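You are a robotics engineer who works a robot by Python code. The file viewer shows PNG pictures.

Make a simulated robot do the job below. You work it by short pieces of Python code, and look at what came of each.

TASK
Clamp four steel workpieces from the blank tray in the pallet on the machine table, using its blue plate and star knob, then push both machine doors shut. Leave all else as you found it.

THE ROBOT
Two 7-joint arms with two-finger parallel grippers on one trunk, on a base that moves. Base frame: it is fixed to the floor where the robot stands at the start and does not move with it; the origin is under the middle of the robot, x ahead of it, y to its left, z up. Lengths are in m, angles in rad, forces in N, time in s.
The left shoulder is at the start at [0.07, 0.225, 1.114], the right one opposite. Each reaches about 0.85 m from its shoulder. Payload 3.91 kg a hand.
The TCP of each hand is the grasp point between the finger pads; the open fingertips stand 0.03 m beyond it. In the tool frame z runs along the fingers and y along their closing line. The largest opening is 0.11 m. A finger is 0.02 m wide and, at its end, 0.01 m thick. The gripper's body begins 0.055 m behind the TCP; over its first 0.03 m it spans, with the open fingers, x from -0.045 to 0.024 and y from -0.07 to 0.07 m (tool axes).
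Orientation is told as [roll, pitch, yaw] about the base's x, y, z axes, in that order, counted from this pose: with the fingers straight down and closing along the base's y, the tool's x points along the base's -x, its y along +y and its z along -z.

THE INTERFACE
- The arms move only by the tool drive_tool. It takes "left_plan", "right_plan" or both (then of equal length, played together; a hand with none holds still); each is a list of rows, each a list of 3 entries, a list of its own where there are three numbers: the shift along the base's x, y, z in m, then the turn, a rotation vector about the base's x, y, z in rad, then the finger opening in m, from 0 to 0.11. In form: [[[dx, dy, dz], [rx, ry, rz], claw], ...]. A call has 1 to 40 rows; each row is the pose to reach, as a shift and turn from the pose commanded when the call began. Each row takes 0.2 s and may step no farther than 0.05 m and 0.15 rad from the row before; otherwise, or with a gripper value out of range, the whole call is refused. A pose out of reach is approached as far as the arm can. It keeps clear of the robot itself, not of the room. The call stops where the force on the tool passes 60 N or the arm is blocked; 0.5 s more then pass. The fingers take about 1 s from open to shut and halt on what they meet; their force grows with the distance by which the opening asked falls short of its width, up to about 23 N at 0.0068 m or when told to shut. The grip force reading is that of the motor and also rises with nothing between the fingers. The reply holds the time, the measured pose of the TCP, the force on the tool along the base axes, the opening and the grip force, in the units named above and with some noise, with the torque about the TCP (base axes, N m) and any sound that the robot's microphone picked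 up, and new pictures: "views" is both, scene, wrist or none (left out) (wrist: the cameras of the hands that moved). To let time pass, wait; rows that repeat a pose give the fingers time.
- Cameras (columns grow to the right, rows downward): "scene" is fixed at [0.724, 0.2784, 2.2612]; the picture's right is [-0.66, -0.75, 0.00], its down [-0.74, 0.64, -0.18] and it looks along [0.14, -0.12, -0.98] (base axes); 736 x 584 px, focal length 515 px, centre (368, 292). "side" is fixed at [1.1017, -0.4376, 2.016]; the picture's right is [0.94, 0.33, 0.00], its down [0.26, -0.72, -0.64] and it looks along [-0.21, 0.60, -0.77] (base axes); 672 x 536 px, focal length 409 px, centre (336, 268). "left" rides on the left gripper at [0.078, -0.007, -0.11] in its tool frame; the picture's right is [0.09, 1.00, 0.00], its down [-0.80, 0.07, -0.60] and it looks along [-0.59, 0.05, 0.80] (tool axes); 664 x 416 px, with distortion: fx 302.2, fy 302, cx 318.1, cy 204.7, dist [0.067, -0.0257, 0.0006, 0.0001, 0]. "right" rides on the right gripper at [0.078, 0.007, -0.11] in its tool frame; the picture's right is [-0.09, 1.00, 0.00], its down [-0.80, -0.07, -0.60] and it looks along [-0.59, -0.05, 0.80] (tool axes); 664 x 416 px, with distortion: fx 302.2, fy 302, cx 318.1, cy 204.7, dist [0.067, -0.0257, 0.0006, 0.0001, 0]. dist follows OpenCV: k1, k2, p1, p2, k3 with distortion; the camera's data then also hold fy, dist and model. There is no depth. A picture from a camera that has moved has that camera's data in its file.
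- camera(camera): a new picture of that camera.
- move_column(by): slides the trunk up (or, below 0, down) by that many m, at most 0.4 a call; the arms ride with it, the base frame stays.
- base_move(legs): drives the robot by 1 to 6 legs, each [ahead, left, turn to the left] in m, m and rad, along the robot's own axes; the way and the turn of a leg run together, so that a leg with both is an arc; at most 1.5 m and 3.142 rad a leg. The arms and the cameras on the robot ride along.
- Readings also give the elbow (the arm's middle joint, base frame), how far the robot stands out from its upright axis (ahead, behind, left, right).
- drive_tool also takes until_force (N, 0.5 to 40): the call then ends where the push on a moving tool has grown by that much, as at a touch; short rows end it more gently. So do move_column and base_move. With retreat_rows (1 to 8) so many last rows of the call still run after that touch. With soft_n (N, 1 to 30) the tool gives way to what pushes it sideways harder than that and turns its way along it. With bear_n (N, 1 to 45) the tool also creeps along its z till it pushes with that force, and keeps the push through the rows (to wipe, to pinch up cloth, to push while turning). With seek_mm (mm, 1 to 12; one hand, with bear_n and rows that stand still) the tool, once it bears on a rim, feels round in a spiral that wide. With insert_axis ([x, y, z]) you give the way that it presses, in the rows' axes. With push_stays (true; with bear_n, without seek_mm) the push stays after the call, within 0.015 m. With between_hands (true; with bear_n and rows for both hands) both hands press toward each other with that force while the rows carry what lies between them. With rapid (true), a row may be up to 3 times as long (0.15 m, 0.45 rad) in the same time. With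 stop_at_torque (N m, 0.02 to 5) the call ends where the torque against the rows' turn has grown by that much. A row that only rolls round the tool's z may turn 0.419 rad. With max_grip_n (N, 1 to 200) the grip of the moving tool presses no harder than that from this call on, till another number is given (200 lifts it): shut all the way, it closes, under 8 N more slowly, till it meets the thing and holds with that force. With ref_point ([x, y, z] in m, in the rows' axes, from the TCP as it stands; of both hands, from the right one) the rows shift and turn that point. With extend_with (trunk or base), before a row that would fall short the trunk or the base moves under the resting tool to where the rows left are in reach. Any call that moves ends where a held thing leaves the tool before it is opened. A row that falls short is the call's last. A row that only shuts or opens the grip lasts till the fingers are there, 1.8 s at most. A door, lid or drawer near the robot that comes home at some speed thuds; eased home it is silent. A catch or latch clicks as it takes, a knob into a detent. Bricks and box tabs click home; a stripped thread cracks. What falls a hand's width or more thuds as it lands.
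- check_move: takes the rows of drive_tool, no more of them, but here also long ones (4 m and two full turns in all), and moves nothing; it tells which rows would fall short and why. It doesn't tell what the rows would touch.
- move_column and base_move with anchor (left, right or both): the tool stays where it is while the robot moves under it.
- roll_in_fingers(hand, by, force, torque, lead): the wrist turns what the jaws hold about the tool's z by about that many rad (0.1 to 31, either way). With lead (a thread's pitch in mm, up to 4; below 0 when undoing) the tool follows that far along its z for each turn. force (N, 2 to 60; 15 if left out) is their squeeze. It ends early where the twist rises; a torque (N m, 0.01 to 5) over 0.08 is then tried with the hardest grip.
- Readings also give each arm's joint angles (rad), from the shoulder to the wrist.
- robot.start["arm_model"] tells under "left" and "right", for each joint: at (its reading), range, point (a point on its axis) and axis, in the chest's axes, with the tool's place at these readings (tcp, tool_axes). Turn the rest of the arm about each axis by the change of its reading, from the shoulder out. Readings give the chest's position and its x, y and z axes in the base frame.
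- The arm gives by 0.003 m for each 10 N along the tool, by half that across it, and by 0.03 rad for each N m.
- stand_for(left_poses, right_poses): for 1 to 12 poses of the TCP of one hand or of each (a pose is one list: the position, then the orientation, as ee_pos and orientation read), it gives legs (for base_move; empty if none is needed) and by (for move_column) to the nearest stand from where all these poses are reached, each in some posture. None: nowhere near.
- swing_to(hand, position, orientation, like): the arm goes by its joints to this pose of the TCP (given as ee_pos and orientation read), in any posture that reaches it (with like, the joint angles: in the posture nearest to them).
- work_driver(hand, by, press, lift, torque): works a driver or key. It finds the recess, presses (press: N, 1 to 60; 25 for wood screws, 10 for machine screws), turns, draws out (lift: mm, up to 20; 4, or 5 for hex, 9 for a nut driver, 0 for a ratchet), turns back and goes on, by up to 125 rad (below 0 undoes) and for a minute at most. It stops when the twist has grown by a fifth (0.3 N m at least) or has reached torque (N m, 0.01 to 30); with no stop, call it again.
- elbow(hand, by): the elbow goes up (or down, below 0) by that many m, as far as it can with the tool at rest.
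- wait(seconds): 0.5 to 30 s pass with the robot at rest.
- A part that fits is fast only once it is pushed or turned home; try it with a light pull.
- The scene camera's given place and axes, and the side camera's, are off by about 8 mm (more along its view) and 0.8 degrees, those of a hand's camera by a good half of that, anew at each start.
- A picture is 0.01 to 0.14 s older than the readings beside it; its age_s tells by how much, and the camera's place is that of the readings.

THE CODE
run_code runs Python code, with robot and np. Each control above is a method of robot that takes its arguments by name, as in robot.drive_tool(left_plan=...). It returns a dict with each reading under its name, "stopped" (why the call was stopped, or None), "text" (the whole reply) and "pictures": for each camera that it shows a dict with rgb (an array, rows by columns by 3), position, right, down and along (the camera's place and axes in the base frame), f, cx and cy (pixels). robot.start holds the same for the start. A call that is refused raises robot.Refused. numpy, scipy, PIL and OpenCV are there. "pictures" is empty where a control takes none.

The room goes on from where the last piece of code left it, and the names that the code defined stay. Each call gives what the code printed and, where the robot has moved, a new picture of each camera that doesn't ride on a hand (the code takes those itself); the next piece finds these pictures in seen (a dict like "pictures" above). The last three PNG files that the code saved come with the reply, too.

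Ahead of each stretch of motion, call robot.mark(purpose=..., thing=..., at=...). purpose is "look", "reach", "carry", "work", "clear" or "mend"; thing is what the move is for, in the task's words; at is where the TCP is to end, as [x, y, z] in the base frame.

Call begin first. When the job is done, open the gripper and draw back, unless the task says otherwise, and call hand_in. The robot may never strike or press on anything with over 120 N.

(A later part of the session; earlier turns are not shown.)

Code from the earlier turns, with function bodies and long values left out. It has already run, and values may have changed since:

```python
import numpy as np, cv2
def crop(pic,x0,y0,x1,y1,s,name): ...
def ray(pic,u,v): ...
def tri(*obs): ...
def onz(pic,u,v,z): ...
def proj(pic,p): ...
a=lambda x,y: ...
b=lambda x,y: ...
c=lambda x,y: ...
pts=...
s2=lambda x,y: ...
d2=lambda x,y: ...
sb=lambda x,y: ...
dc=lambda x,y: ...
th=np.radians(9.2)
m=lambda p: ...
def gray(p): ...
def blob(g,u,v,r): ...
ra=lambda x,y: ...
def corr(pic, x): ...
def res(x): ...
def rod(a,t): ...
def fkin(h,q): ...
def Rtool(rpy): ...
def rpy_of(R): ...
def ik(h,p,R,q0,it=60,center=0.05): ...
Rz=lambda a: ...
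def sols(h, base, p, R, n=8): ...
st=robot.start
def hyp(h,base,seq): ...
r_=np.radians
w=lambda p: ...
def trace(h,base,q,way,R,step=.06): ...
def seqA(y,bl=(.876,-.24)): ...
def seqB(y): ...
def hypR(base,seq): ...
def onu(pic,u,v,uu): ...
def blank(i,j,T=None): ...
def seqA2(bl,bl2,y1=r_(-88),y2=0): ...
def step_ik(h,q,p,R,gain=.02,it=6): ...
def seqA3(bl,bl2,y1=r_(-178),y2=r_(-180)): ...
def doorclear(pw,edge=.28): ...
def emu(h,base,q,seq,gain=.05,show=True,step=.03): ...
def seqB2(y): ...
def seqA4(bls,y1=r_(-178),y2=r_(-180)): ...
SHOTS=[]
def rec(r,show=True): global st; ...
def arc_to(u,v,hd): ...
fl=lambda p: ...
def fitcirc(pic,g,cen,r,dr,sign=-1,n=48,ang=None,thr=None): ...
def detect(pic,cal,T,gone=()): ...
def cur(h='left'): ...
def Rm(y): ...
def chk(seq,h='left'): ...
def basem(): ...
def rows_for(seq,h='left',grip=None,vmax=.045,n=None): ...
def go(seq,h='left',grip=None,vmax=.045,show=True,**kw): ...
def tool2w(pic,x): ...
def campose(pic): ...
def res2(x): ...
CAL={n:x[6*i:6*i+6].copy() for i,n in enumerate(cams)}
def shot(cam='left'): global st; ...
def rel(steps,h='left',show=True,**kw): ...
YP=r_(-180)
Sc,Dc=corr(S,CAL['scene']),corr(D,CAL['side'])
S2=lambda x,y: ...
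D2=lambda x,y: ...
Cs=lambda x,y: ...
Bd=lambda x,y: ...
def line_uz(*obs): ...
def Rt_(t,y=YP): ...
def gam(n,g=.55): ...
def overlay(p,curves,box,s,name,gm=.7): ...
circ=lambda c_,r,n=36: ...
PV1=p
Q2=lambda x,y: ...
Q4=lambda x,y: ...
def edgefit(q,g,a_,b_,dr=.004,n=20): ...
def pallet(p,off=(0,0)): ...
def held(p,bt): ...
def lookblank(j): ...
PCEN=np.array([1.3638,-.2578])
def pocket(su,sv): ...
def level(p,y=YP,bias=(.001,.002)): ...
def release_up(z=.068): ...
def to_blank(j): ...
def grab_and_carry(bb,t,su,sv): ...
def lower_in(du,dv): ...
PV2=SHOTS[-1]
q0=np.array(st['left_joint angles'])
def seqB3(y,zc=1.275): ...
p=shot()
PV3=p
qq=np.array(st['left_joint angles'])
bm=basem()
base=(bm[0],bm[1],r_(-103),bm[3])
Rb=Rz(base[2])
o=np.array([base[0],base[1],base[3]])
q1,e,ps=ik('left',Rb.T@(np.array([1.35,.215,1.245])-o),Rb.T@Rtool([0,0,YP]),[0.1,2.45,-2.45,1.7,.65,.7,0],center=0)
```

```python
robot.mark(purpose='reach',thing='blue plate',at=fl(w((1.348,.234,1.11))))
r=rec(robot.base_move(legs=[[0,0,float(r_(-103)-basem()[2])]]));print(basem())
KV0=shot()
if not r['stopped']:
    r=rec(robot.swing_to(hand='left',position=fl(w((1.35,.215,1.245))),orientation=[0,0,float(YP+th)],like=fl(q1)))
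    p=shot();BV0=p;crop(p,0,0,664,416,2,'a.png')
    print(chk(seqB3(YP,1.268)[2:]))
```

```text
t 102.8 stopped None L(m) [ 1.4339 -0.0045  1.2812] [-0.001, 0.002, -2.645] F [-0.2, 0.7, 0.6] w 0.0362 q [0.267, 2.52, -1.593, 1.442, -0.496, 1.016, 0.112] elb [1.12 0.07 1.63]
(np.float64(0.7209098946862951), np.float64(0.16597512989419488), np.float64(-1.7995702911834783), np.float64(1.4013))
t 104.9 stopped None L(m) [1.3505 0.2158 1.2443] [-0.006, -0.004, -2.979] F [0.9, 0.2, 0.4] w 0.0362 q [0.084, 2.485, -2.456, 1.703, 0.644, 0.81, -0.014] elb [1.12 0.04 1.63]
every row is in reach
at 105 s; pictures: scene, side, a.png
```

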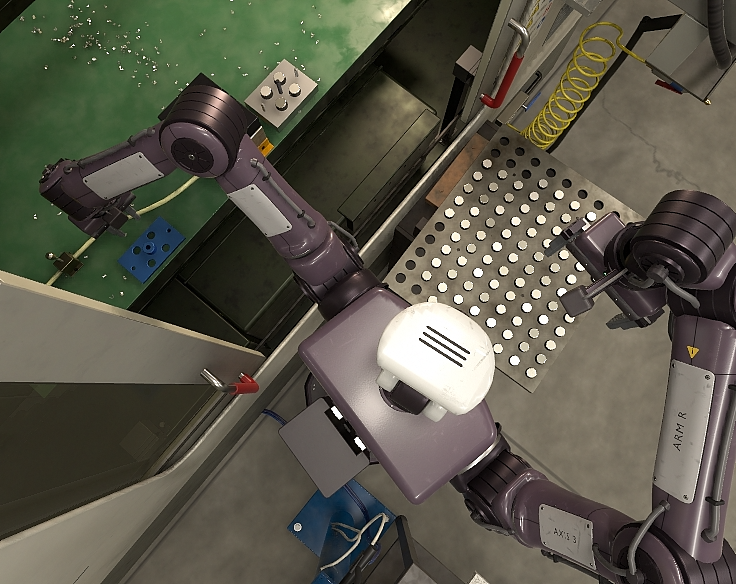

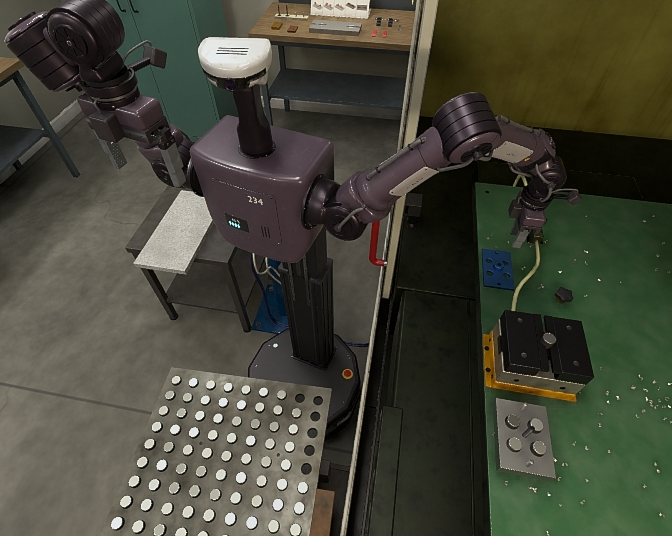

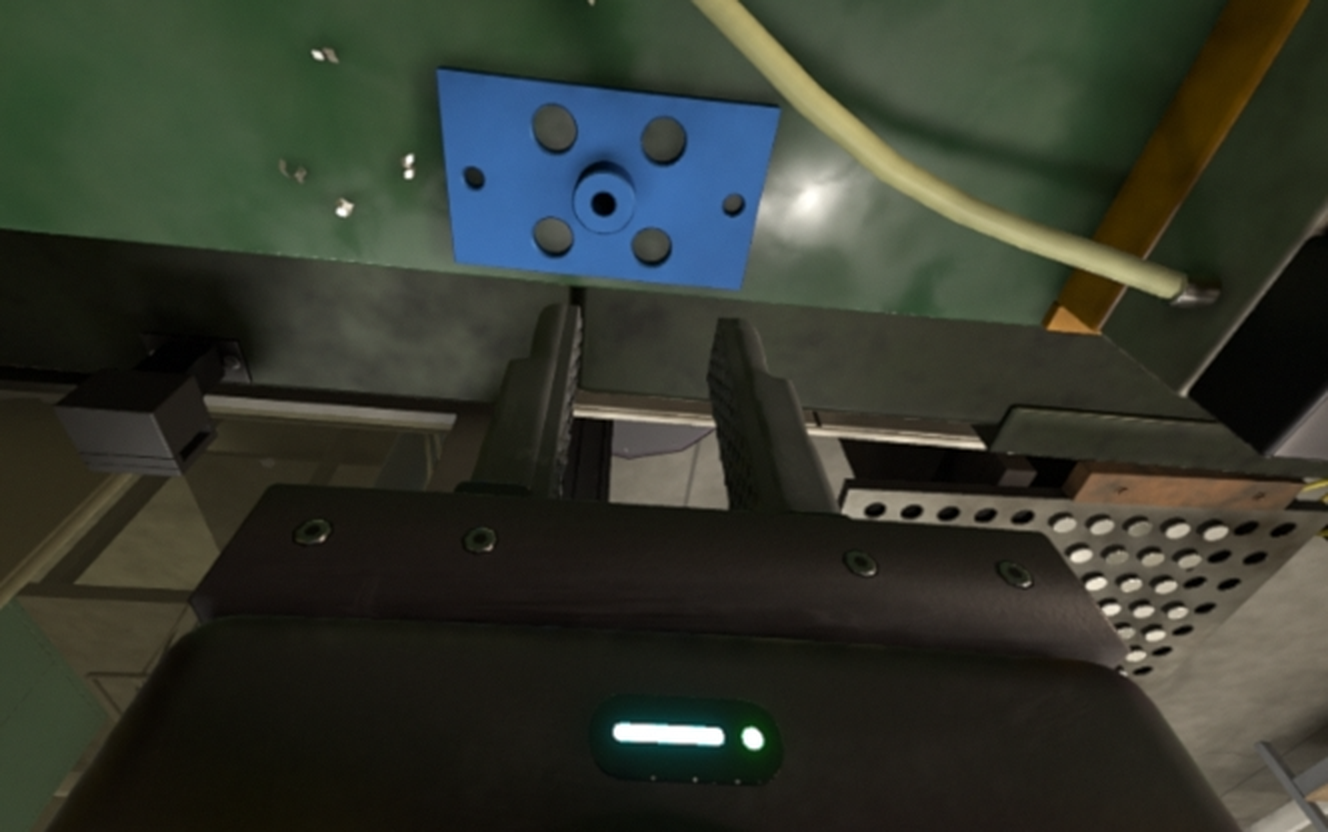

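```python
p=BV0;q=corr(p,CAL['left']);Q2=lambda x,y:(q,x/2-.5,y/2-.5)
for k,v in {'bp1':Q2(456,262),'bp2':Q2(438,69),'bp3':Q2(779,108),'bp4':Q2(741,289),'boss':Q2(603,203)}.items():
    (_,u1,v1),(_,u2,v2)=pts[k];pp,e=tri((Sc,u1,v1),(Dc,u2,v2),v,v,v);print(k,m(pp),np.round(e,4))
bo=m(pp)
go([((bo[0]-.001,bo[1],1.18),YP),((bo[0]-.001,bo[1],bo[2]+.045),YP)],grip=.04,vmax=.04)
p=shot();BV1=p;print(m(campose(p)[0]),rpy_of(campose(p)[1]));crop(p,160,40,480,260,4,'a.png')
```

```text
bp1 [1.3068 0.3049 1.0763] [0.0009 0.0009 0.0006 0.0006 0.0006]
bp2 [1.3901 0.3038 1.0786] [0.0014 0.0019 0.0009 0.0009 0.0009]
bp3 [1.3891 0.1617 1.0779] [0.0009 0.0011 0.0006 0.0006 0.0006]
bp4 [1.3056 0.1611 1.0758] [0.0019 0.0004 0.0007 0.0007 0.0007]
boss [1.3485 0.2331 1.0934] [0.0007 0.0005 0.0004 0.0004 0.0004]
t 106.4 stopped None L(m) [1.3466 0.2313 1.1402] [0.002, 0.002, -2.981] F [0.6, 0.0, -0.1] w 0.0402 q [0.281, 2.292, -2.546, 1.679, 0.567, 0.593, -0.084] elb [1.17 0.06 1.58]
[1.3488 0.2313 1.1386] [ 0.0005  0.0018 -2.98  ]
at 106 s; pictures: scene, side, a.png
```

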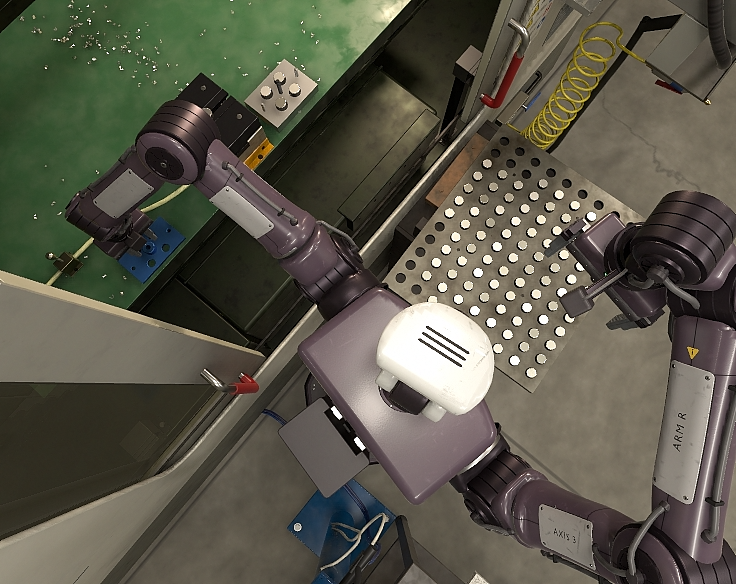

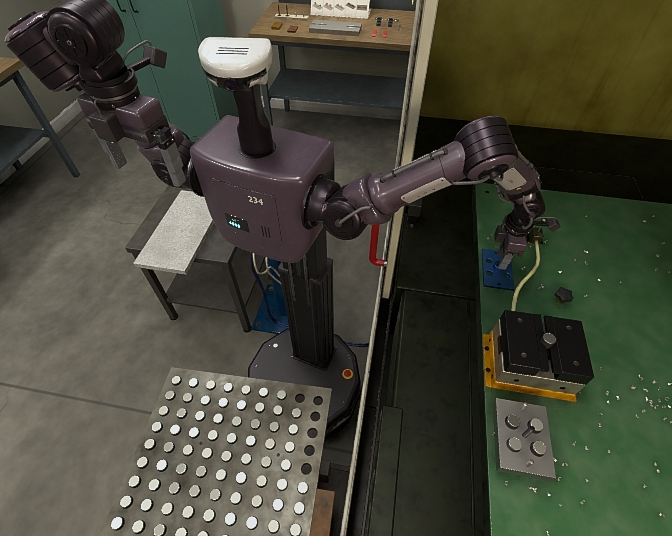

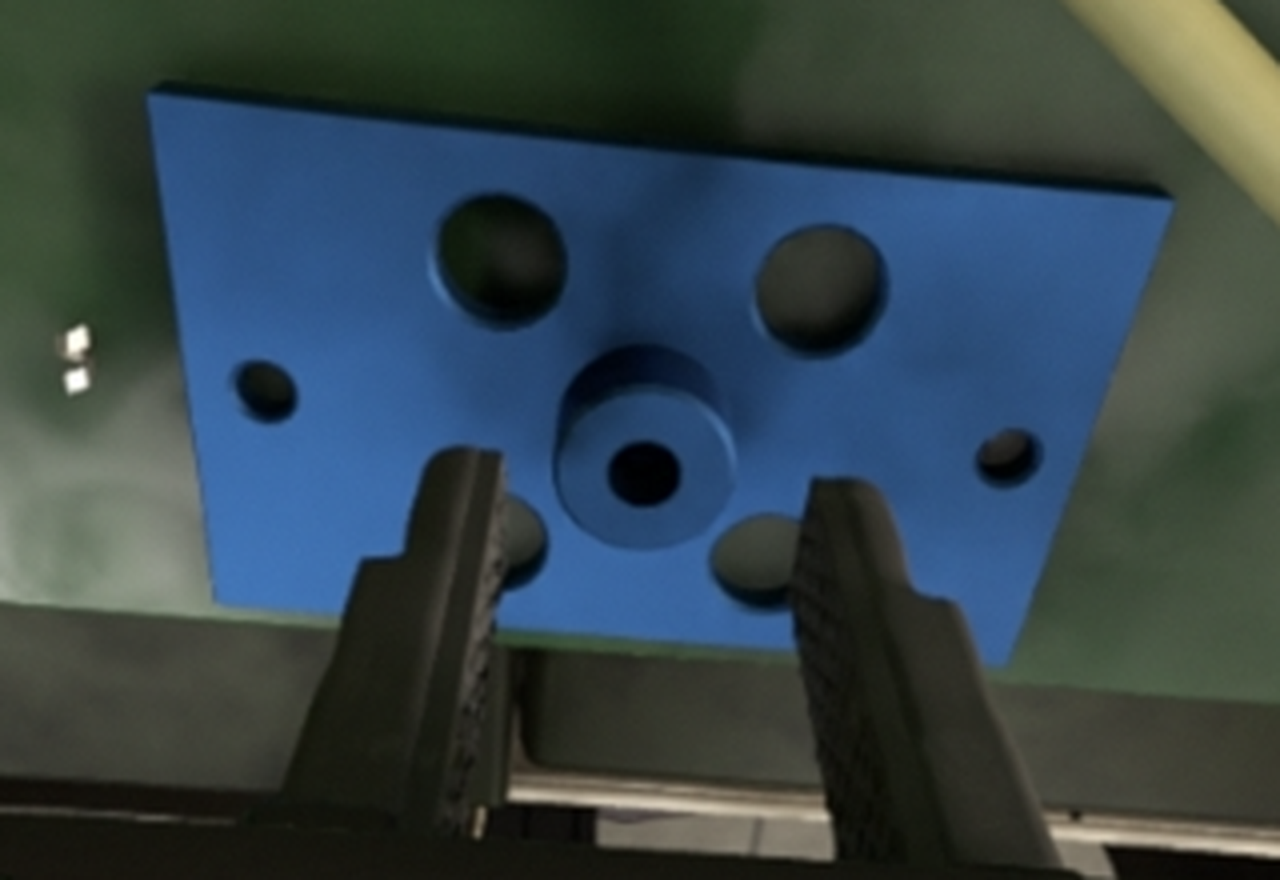

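```python
blue=lambda p:np.asarray(p['rgb']).astype(float)[:,:,2]-np.asarray(p['rgb']).astype(float)[:,:,0]
def plate(p,c_,zp,hb=.016,show=True):
    q=corr(p,CAL['left']);g=blue(p);out={}
    for nm,du,dv,r,z in (('pinL',0,.06,.005,zp),('pinR',0,-.06,.005,zp),('hL',.024,.024,.01,zp),('hR',.024,-.024,.01,zp),('bore',0,0,.0055,zp+hb)):
        f=fitcirc(q,g,w((c_[0]+du,c_[1]+dv,z)),r,.003,sign=1);out[nm]=m(f[0])
        if show: print(nm,m(f[0]),np.round(f[1:3],4),end='  ')
    if show: print()
    return out
for p in (BV0,BV1):
    for zp in (1.075,1.078): plate(p,(1.348,.233),zp)
q=corr(BV1,CAL['left']);Q4=lambda x,y:(q,160+x/4-.5,40+y/4-.5)
print('boss rim',m(onz(*Q4(556,465),1.0934)),m(onz(*Q4(735,470),1.0934)),'base',m(onz(*Q4(645,345),1.077)))
# pins and stud from the earlier hand pictures
qa=corr(PV2,CAL['left']);qb=corr(PV1,CAL['left']);qc=corr(PV3,CAL['left'])
A3=lambda x,y:(qa,100+x/3-.5,30+y/3-.5);B4=lambda x,y:(qb,200+x/4-.5,y/4-.5);C4=lambda x,y:(qc,160+x/4-.5,10+y/4-.5)
for k,v in {'pinL':(A3(461,291),B4(93,243),C4(487,212)),'pinR':(A3(1171,350),B4(744,608),C4(1054,267)),'stud':(A3(843,385),B4(426,368),C4(784,270))}.items():
    pp,e=tri(*v);print(k,m(pp),np.round(e,4),[m(onz(*x,pp[2])) for x in v])
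```

```text
pinL [1.348  0.2927 1.075 ] [0.0045 0.9375]  pinR [1.347 0.172 1.075] [0.0048 0.9583]  hL [1.372  0.2561 1.075 ] [0.0097 0.875 ]  hR [1.3715 0.208  1.075 ] [0.0098 0.9792]  bore [1.3472 0.2327 1.091 ] [0.0049 1.    ]  
pinL [1.3489 0.2919 1.078 ] [0.0045 0.9583]  pinR [1.348  0.1725 1.078 ] [0.0047 0.9583]  hL [1.3726 0.2558 1.078 ] [0.0096 0.875 ]  hR [1.3722 0.2081 1.078 ] [0.0097 0.9792]  bore [1.3482 0.2326 1.094 ] [0.0048 1.    ]  
pinL [1.3472 0.2927 1.075 ] [0.0049 0.9167]  pinR [1.3462 0.1714 1.075 ] [0.005  0.8958]  hL [1.3714 0.2558 1.075 ] [0.0097 0.9375]  hR [1.3711 0.2073 1.075 ] [0.0099 0.8125]  bore [1.3466 0.2321 1.091 ] [0.0052 1.    ]  
pinL [1.3486 0.2919 1.078 ] [0.0048 0.9375]  pinR [1.3476 0.1726 1.078 ] [0.0049 0.8958]  hL [1.3724 0.2555 1.078 ] [0.0096 0.9375]  hR [1.3721 0.2079 1.078 ] [0.0098 0.8542]  bore [1.3482 0.2323 1.094 ] [0.0051 1.    ]  
boss rim [1.3483 0.2456 1.0934] [1.3499 0.2187 1.0934] base [1.3615 0.2333 1.077 ]
pinL [ 1.3643 -0.1973  1.1253] [0.0005 0.0008 0.0003] [array([ 1.3647, -0.1978,  1.1253]), array([ 1.3641, -0.1965,  1.1253]), array([ 1.3642, -0.1976,  1.1253])]
pinR [ 1.3636 -0.3174  1.1256] [0.0004 0.0001 0.0004] [array([ 1.364 , -0.3175,  1.1256]), array([ 1.3636, -0.3172,  1.1256]), array([ 1.3632, -0.3174,  1.1256])]
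stud [ 1.3636 -0.2577  1.1469] [0.0005 0.0004 0.0002] [array([ 1.364 , -0.2581,  1.1469]), array([ 1.3635, -0.2574,  1.1469]), array([ 1.3634, -0.2577,  1.1469])]
at 106 s; pictures: none, as the robot has not moved
```

```python
q=corr(BV0,CAL['left']);Q2=lambda x,y:(q,x/2-.5,y/2-.5)
hs=np.array([(0,800),(60,760),(130,718),(200,688),(270,658),(330,622),(400,570),(465,517)],float)
hs=np.stack([np.interp(np.linspace(0,7,300),np.arange(8),hs[:,k]) for k in(0,1)],1)
for xy in ((718,0),(760,48),(805,92),(870,152),(950,198),(1050,238),(1170,283)):
    best=min((tri((Sc,*a(*h_)[1:]),Q2(*xy)) for h_ in hs),key=lambda t:t[1][0]);print(xy,m(best[0]),round(best[1][0],4))
```

```text
(718, 0) [1.4249 0.1957 1.1002] 0.0002
(760, 48) [1.4127 0.1791 1.1073] 0.0002
(805, 92) [1.4011 0.1606 1.112 ] 0.0001
(870, 152) [1.3849 0.1336 1.1207] 0.0001
(950, 198) [1.3723 0.1004 1.126 ] 0.0
(1050, 238) [1.3616 0.0585 1.1299] 0.0001
(1170, 283) [1.3504 0.011  1.1381] 0.0003
at 106 s; pictures: none, as the robot has not moved
```

```python
d=np.array([1.3477,.2322,1.1095])-m(campose(BV1)[0]);print(d)
r=rel([(d*[1,1,k],) for k in (.3,.65,.9,1)]+[(d,0.)]);print(r['left_grasp_force'],r['left_moment'])
p=shot();BV2=p;t,R=campose(p);print(m(t),rpy_of(R));o_=plate(p,(1.3477,.2322),1.077)
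HZ=t[2]-1.077
robot.mark(purpose='carry',thing='blue plate to the pallet',at=fl(w((*PCEN,1.149))))
r=rel([((0,0,.003),),((-.005,.004,.009),),((-.011,.008,.018),),((-.014,.010,.034),),((-.014,.010,.052),),((-.014,.010,.064),)]);print(r['left_grasp_force'],r['left_moment'])
p=shot();t,R=campose(p);print(m(t),rpy_of(R));o_=plate(p,m(t),t[2]-HZ);crop(p,140,40,500,270,4,'a.png')
```

```text
[-0.0011  0.0009 -0.0291]
t 108.4 stopped None L(m) [1.3463 0.2341 1.11  ] [0.007, 0.007, -2.981] F [-0.2, -0.6, -0.4] w 0.0276 q [0.4, 2.29, -2.564, 1.67, 0.463, 0.557, -0.148] elb [1.17 0.08 1.57]
23.2 [0.04, 0.01, -0.02]
[1.3457 0.2332 1.1089] [ 0.0073  0.008  -2.9792]
pinL [1.3475 0.2929 1.077 ] [0.005  0.9167]  pinR [1.3468 0.1733 1.077 ] [0.005  0.8958]  hL [1.3715 0.2565 1.077 ] [0.0096 0.9375]  hR [1.3711 0.2087 1.077 ] [0.0098 0.8542]  bore [1.3472 0.2332 1.093 ] [0.0052 1.    ]  
t 110.1 stopped None L(m) [1.3336 0.2429 1.1743] [0.007, 0.007, -2.981] F [0.3, -0.8, -3.3] w 0.0276 q [0.265, 2.419, -2.538, 1.737, 0.513, 0.66, -0.169] elb [1.14 0.08 1.61]
22.8 [0.0, 0.01, -0.01]
[1.3347 0.2436 1.1739] [ 0.006   0.0076 -2.9786]
pinL [1.3364 0.3035 1.1419] [0.0052 0.9583]  pinR [1.336  0.1833 1.1419] [0.005  0.9167]  hL [1.3601 0.2671 1.1419] [0.0099 0.7083]  hR [1.36   0.219  1.1419] [0.0099 0.8542]  bore [1.3361 0.2435 1.1579] [0.0055 0.9583]
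at 110 s; pictures: scene, side, a.png
```

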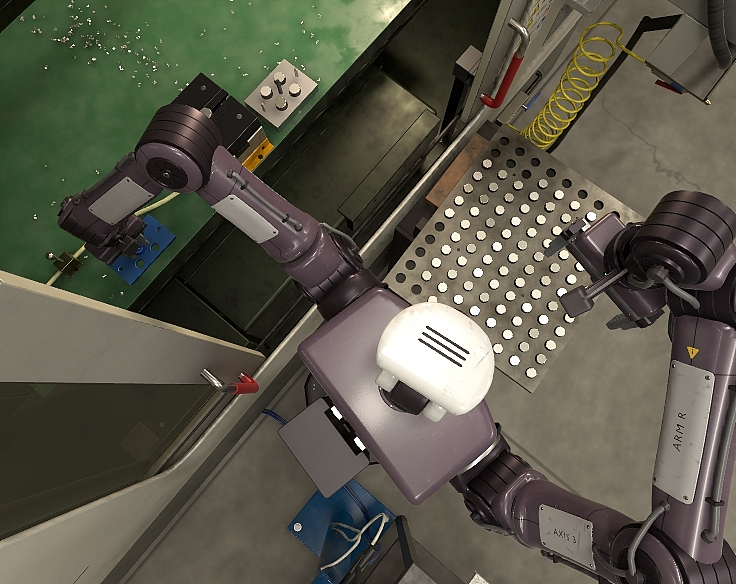

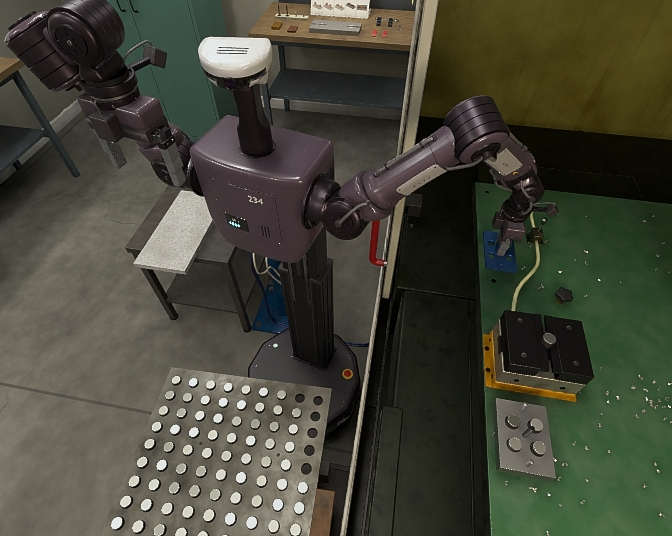

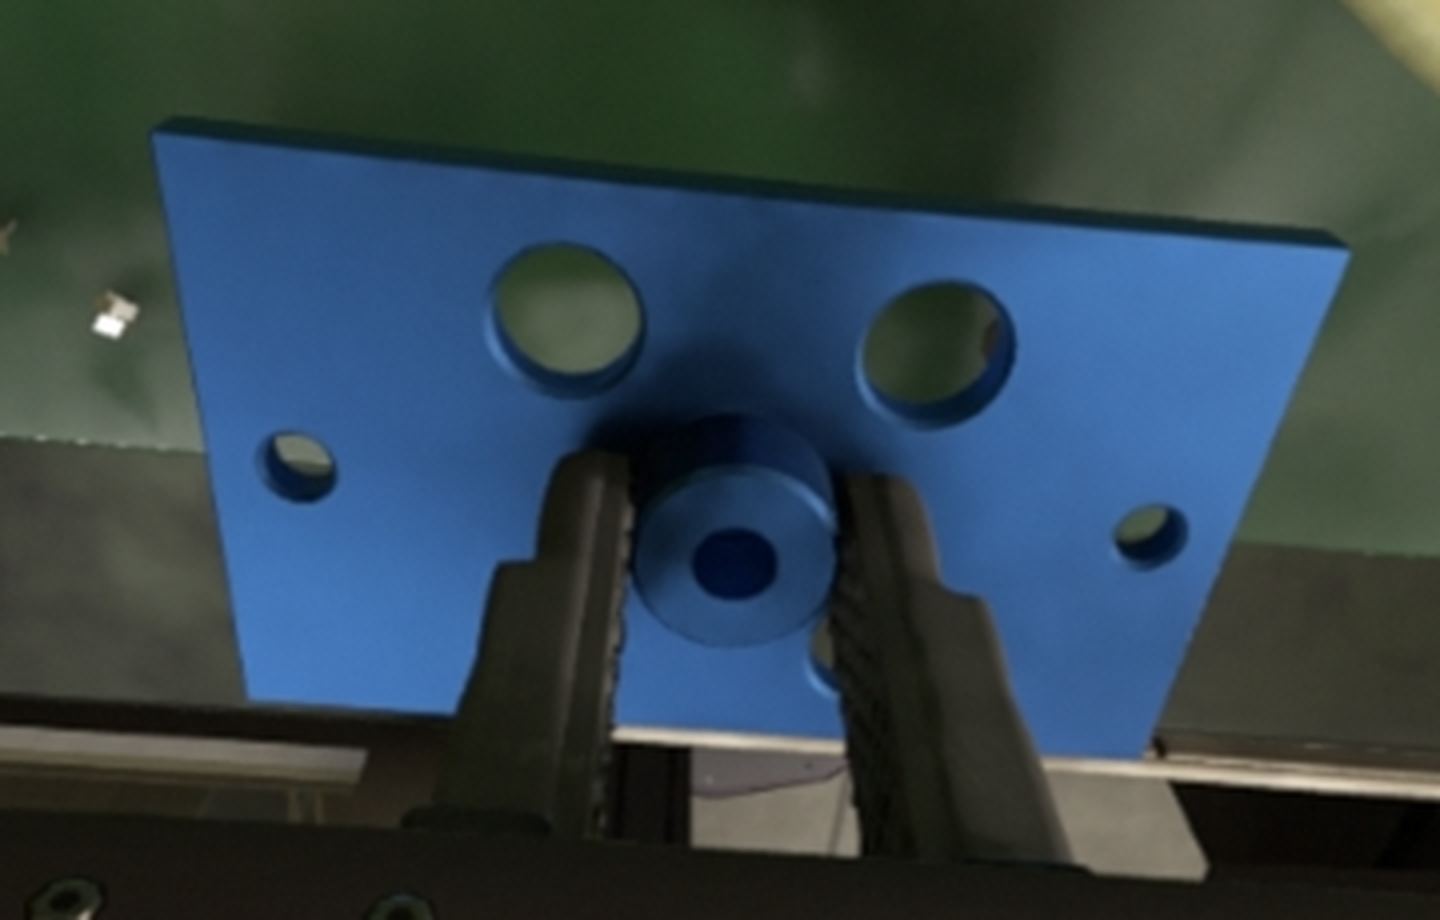

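```python
bpt=np.array([.0014,0,HZ])
sq=[((1.345,.215,1.235),YP),((1.36,.12,1.27),YP),((1.362,-.2,1.272),YP),((1.3615,-.258,1.25),YP),((1.3615,-.258,1.193),YP)]
t=chk(sq+[((1.3615,-.258,1.14),YP)]);print(t);assert t.startswith('every')
r=go(sq,vmax=.025);print(r['left_grasp_force'],r['left_moment'])
p=shot();t,R=campose(p);print(m(t),rpy_of(R));o_=plate(p,m(t),t[2]-HZ);pallet(p);crop(p,140,10,500,270,4,'a.png')
```

```text
every row is in reach
t 116.7 stopped None L(m) [ 1.3601 -0.2598  1.1924] [0.001, -0.002, -2.977] F [-1.2, -0.1, -2.0] w 0.0276 q [-0.857, 2.47, -1.318, 1.269, 1.0, 0.721, 1.285] elb [ 1.08 -0.16  1.55]
22.6 [0.0, 0.02, 0.01]
[ 1.361  -0.2596  1.192 ] [-0.0013  0.0009 -2.9789]
pinL [ 1.3624 -0.1996  1.1601] [0.005  0.8958]  pinR [ 1.3625 -0.3191  1.1601] [0.0048 0.9375]  hL [ 1.3865 -0.2358  1.1601] [0.0098 0.7917]  hR [ 1.3864 -0.2837  1.1601] [0.0099 0.8542]  bore [ 1.3624 -0.2595  1.1761] [0.0055 1.    ]  
farL 1.4192(0.1)  farR 1.4184(0.1)  nearL 1.3087(1.9)  nearR 1.3110(2.5)  leftF -0.1843(1.1)  leftN -0.1836(2.0)  rightF -0.3327(0.7)  rightN -0.3321(2.3)  
(-1, 1) [ 1.3406 -0.2342  1.099 ] [0.0153 0.5833]  (1, 1) [ 1.3876 -0.2346  1.099 ] [0.0156 0.6667]  (1, -1) [ 1.3875 -0.2822  1.099 ] [0.0153 0.5625]  (-1, -1) [ 1.3409 -0.2823  1.099 ] [0.0153 0.4792]
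at 117 s; pictures: scene, side, a.png
```

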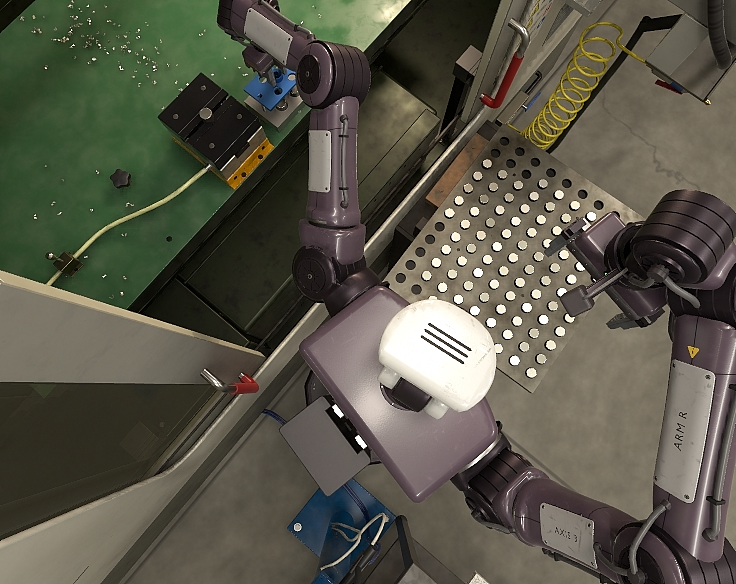

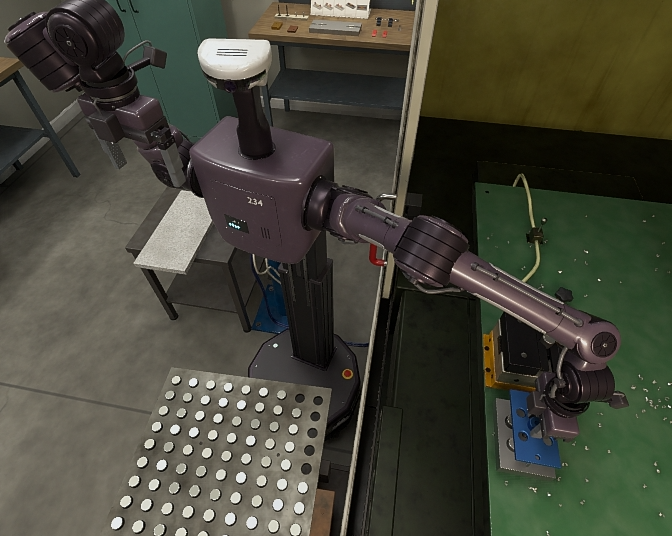

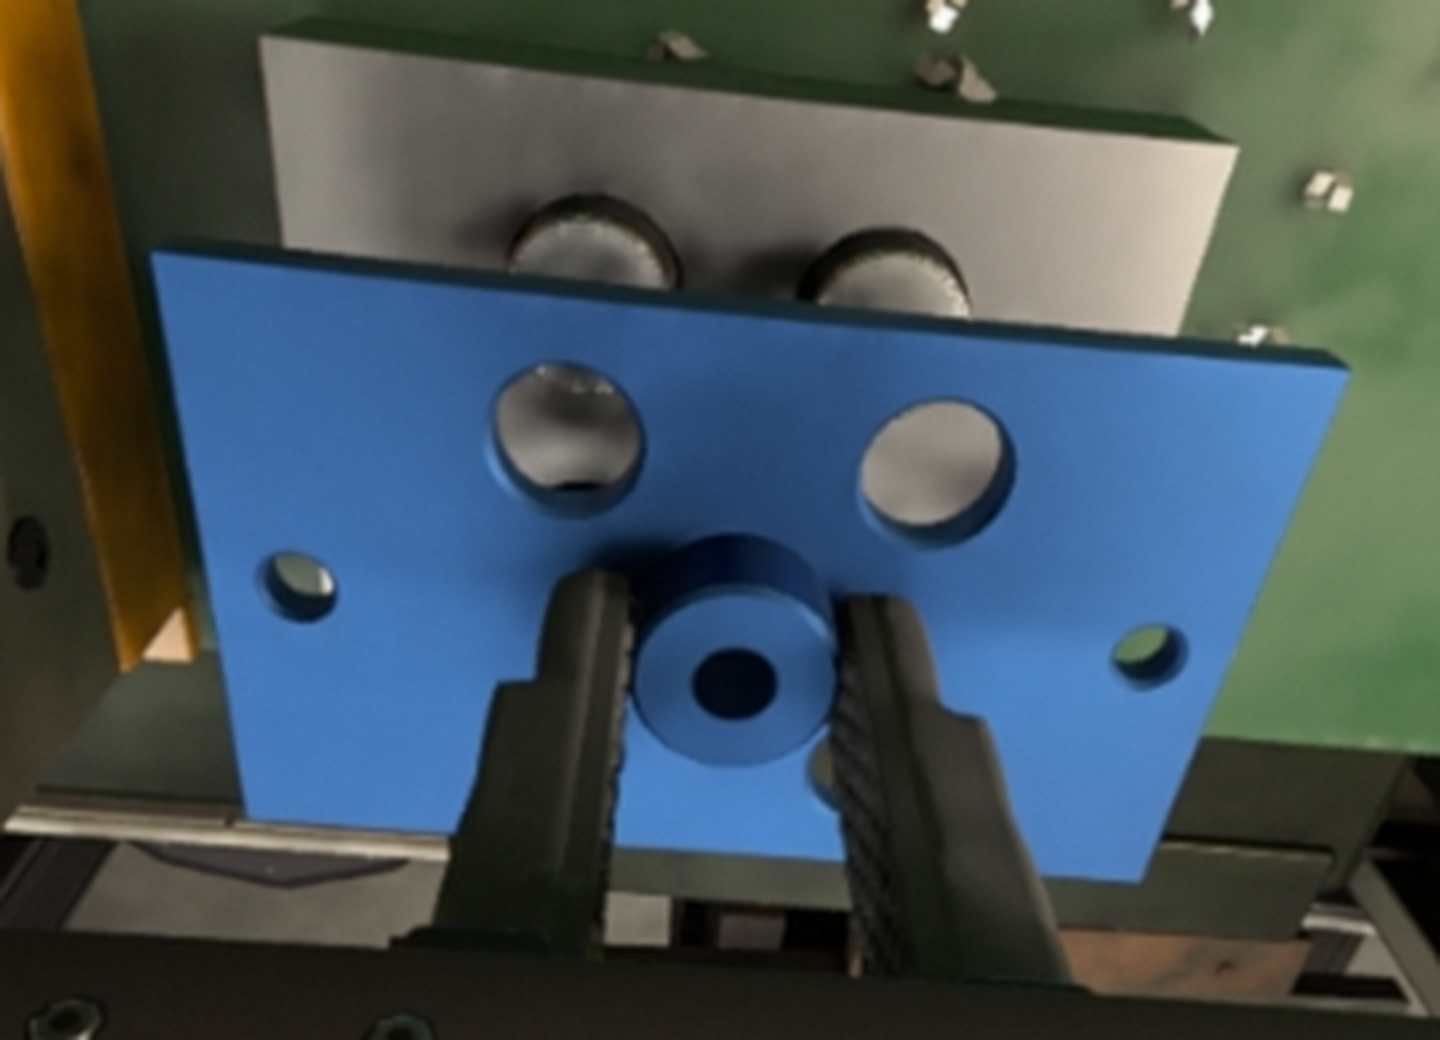

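```python
r=rel([((.0015,.0013,-z),None,(0,0,-.005)) for z in (.002,.005,.008,.012,.017,.022,.026,.03,.034,.038,.041,.044,.046,.048,.05)],until_force=7)
p=shot();t,R=campose(p);print(m(t),rpy_of(R),r['left_moment']);o_=plate(p,m(t),t[2]-HZ);pallet(p);crop(p,140,10,500,270,4,'a.png')
```

```text
t 120.1 stopped stopped in row 14 (left hand): the force on the tool changed by as much as was asked; the commanded pose now lies on the row's line, as far along as the tool got L(m) [ 1.3607 -0.2579  1.1515] [0.0, -0.001, -2.986] F [0.4, -2.4, -1.9] w 0.0275 q [-0.82, 2.409, -1.185, 1.307, 0.754, 0.733, 1.114] elb [ 1.1  -0.15  1.54]
[ 1.3627 -0.258   1.1503] [ 0.0011 -0.0009 -2.9863] [-0.05, 0.01, 0.09]
pinL [ 1.3643 -0.1979  1.1183] [0.0053 0.6875]  pinR [ 1.3632 -0.3183  1.1183] [0.0054 0.75  ]  hL [ 1.3884 -0.2345  1.1183] [0.0097 0.8125]  hR [ 1.3878 -0.2824  1.1183] [0.0099 0.8125]  bore [ 1.3637 -0.2581  1.1343] [0.0056 0.875 ]  
farL 1.4194(0.1)  farR 1.4185(0.1)  nearL 1.3067(0.1)  nearR 1.3059(2.7)  leftF -0.1828(2.5)  leftN -0.1811(1.8)  rightF -0.3329(1.4)  rightN -0.3315(1.9)  
(-1, 1) [ 1.3394 -0.234   1.099 ] [0.0141 0.4792]  (1, 1) [ 1.3873 -0.233   1.099 ] [0.0135 0.6667]  (1, -1) [ 1.3894 -0.2809  1.099 ] [0.0141 0.5625]  (-1, -1) [ 1.3398 -0.2814  1.099 ] [0.0139 0.5   ]
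at 120 s; pictures: scene, side, a.png
```

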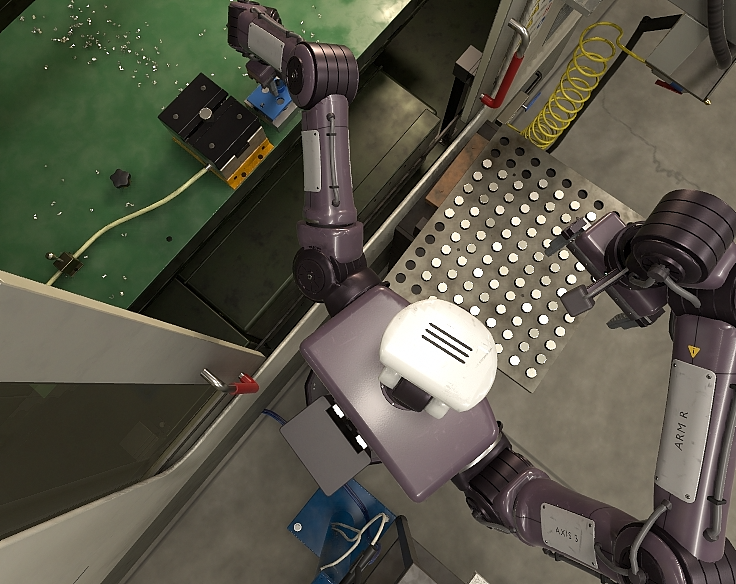

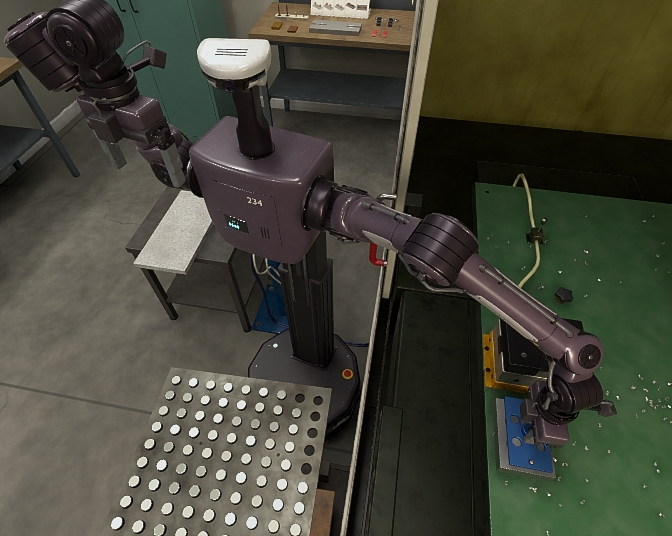

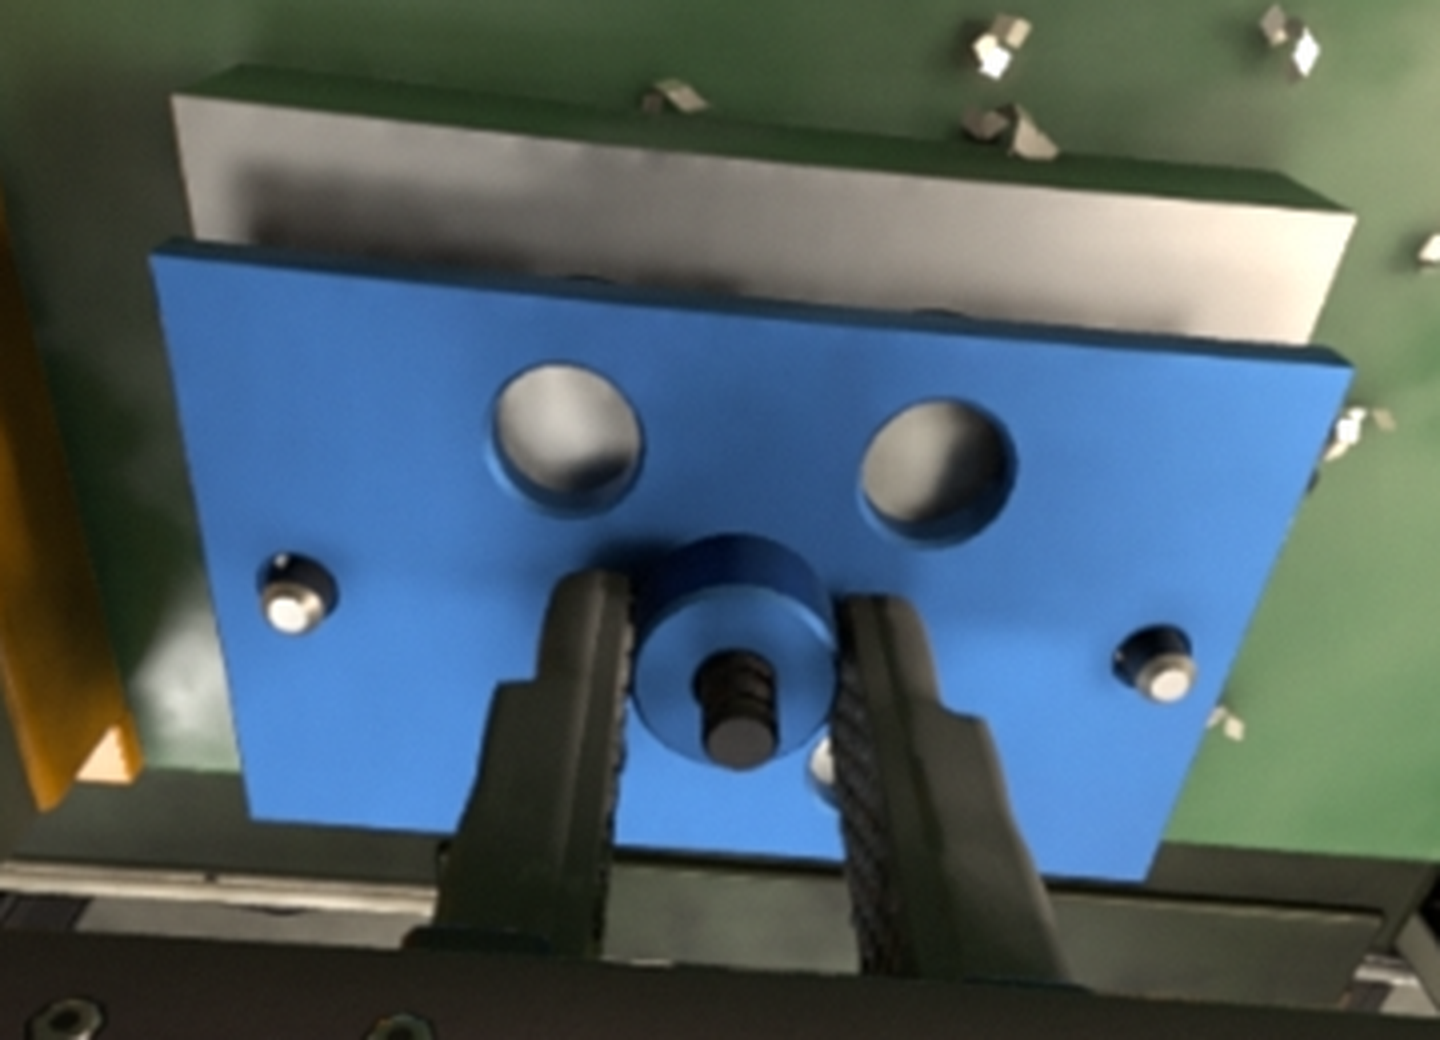

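```python
robot.mark(purpose='clear',thing='blue plate on the pallet',at=fl(cur()[0]+[0,0,.07]))
rel([((0,0,0),.042)]+[((0,0,z),) for z in (.01,.035,.06,.07)])
p=shot();PV4=p;o_=plate(p,PCEN,1.118);pallet(p);crop(p,140,10,500,270,3,'b.png')
robot.mark(purpose='reach',thing='star knob',at=fl(w((1.514,.152,1.115))))
sq=[((1.385,-.2,1.27),YP),((1.475,.03,1.27),YP),((1.511,.145,1.215),YP),((1.512,.152,1.175),YP)]
t=chk(sq+[((1.512,.152,1.11),YP)]);print(t);assert t.startswith('every')
print(emu('left',basem(),st['left_joint angles'],sq,show=False)[:4])
go(sq,grip=.066)
p=shot();KV1=p;t,R=campose(p);print(m(t),rpy_of(R));crop(p,230,70,430,230,6,'a.png');gam('a.png',.6)
```

```text
t 122.0 stopped None L(m) [ 1.3604 -0.2569  1.2213] [-0.002, -0.003, -2.986] F [0.7, -0.8, 0.5] w 0.0413 q [-0.682, 2.489, -1.297, 1.314, 0.822, 0.853, 1.15] elb [ 1.08 -0.14  1.58]
pinL [ 1.3641 -0.197   1.118 ] [0.0051 0.8125]  pinR [ 1.3633 -0.3178  1.118 ] [0.0053 0.6042]  hL [ 1.3884 -0.2337  1.118 ] [0.0098 0.7917]  hR [ 1.388  -0.2815  1.118 ] [0.0098 0.8542]  bore [ 1.3625 -0.2577  1.134 ] [0.0064 0.6875]  
farL 1.4195(0.1)  farR 1.4187(0.0)  nearL 1.3102(0.1)  nearR 1.3094(1.7)  leftF -0.1805(1.6)  leftN -0.1801(0.1)  rightF -0.3358(1.6)  rightN -0.3356(0.1)  
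(-1, 1) [ 1.3401 -0.2324  1.099 ] [0.0145 0.375 ]  (1, 1) [ 1.3893 -0.2333  1.099 ] [0.0138 0.5833]  (1, -1) [ 1.3891 -0.281   1.099 ] [0.0143 0.5417]  (-1, -1) [ 1.3397 -0.2814  1.099 ] [0.0152 0.5208]  
every row is in reach
(0.01, 0.0, 0.059, 0.217)
t 125.0 stopped None L(m) [1.5149 0.1532 1.1751] [-0.002, -0.003, -2.987] F [-1.0, 0.0, 0.0] w 0.0657 q [0.597, 2.11, -2.538, 0.929, 0.543, 1.035, 0.246] elb [1.2  0.08 1.51]
[1.5148 0.1532 1.1731] [-0.0009 -0.0028 -2.9871]
at 125 s; pictures: scene, side, b.png, a.png
```

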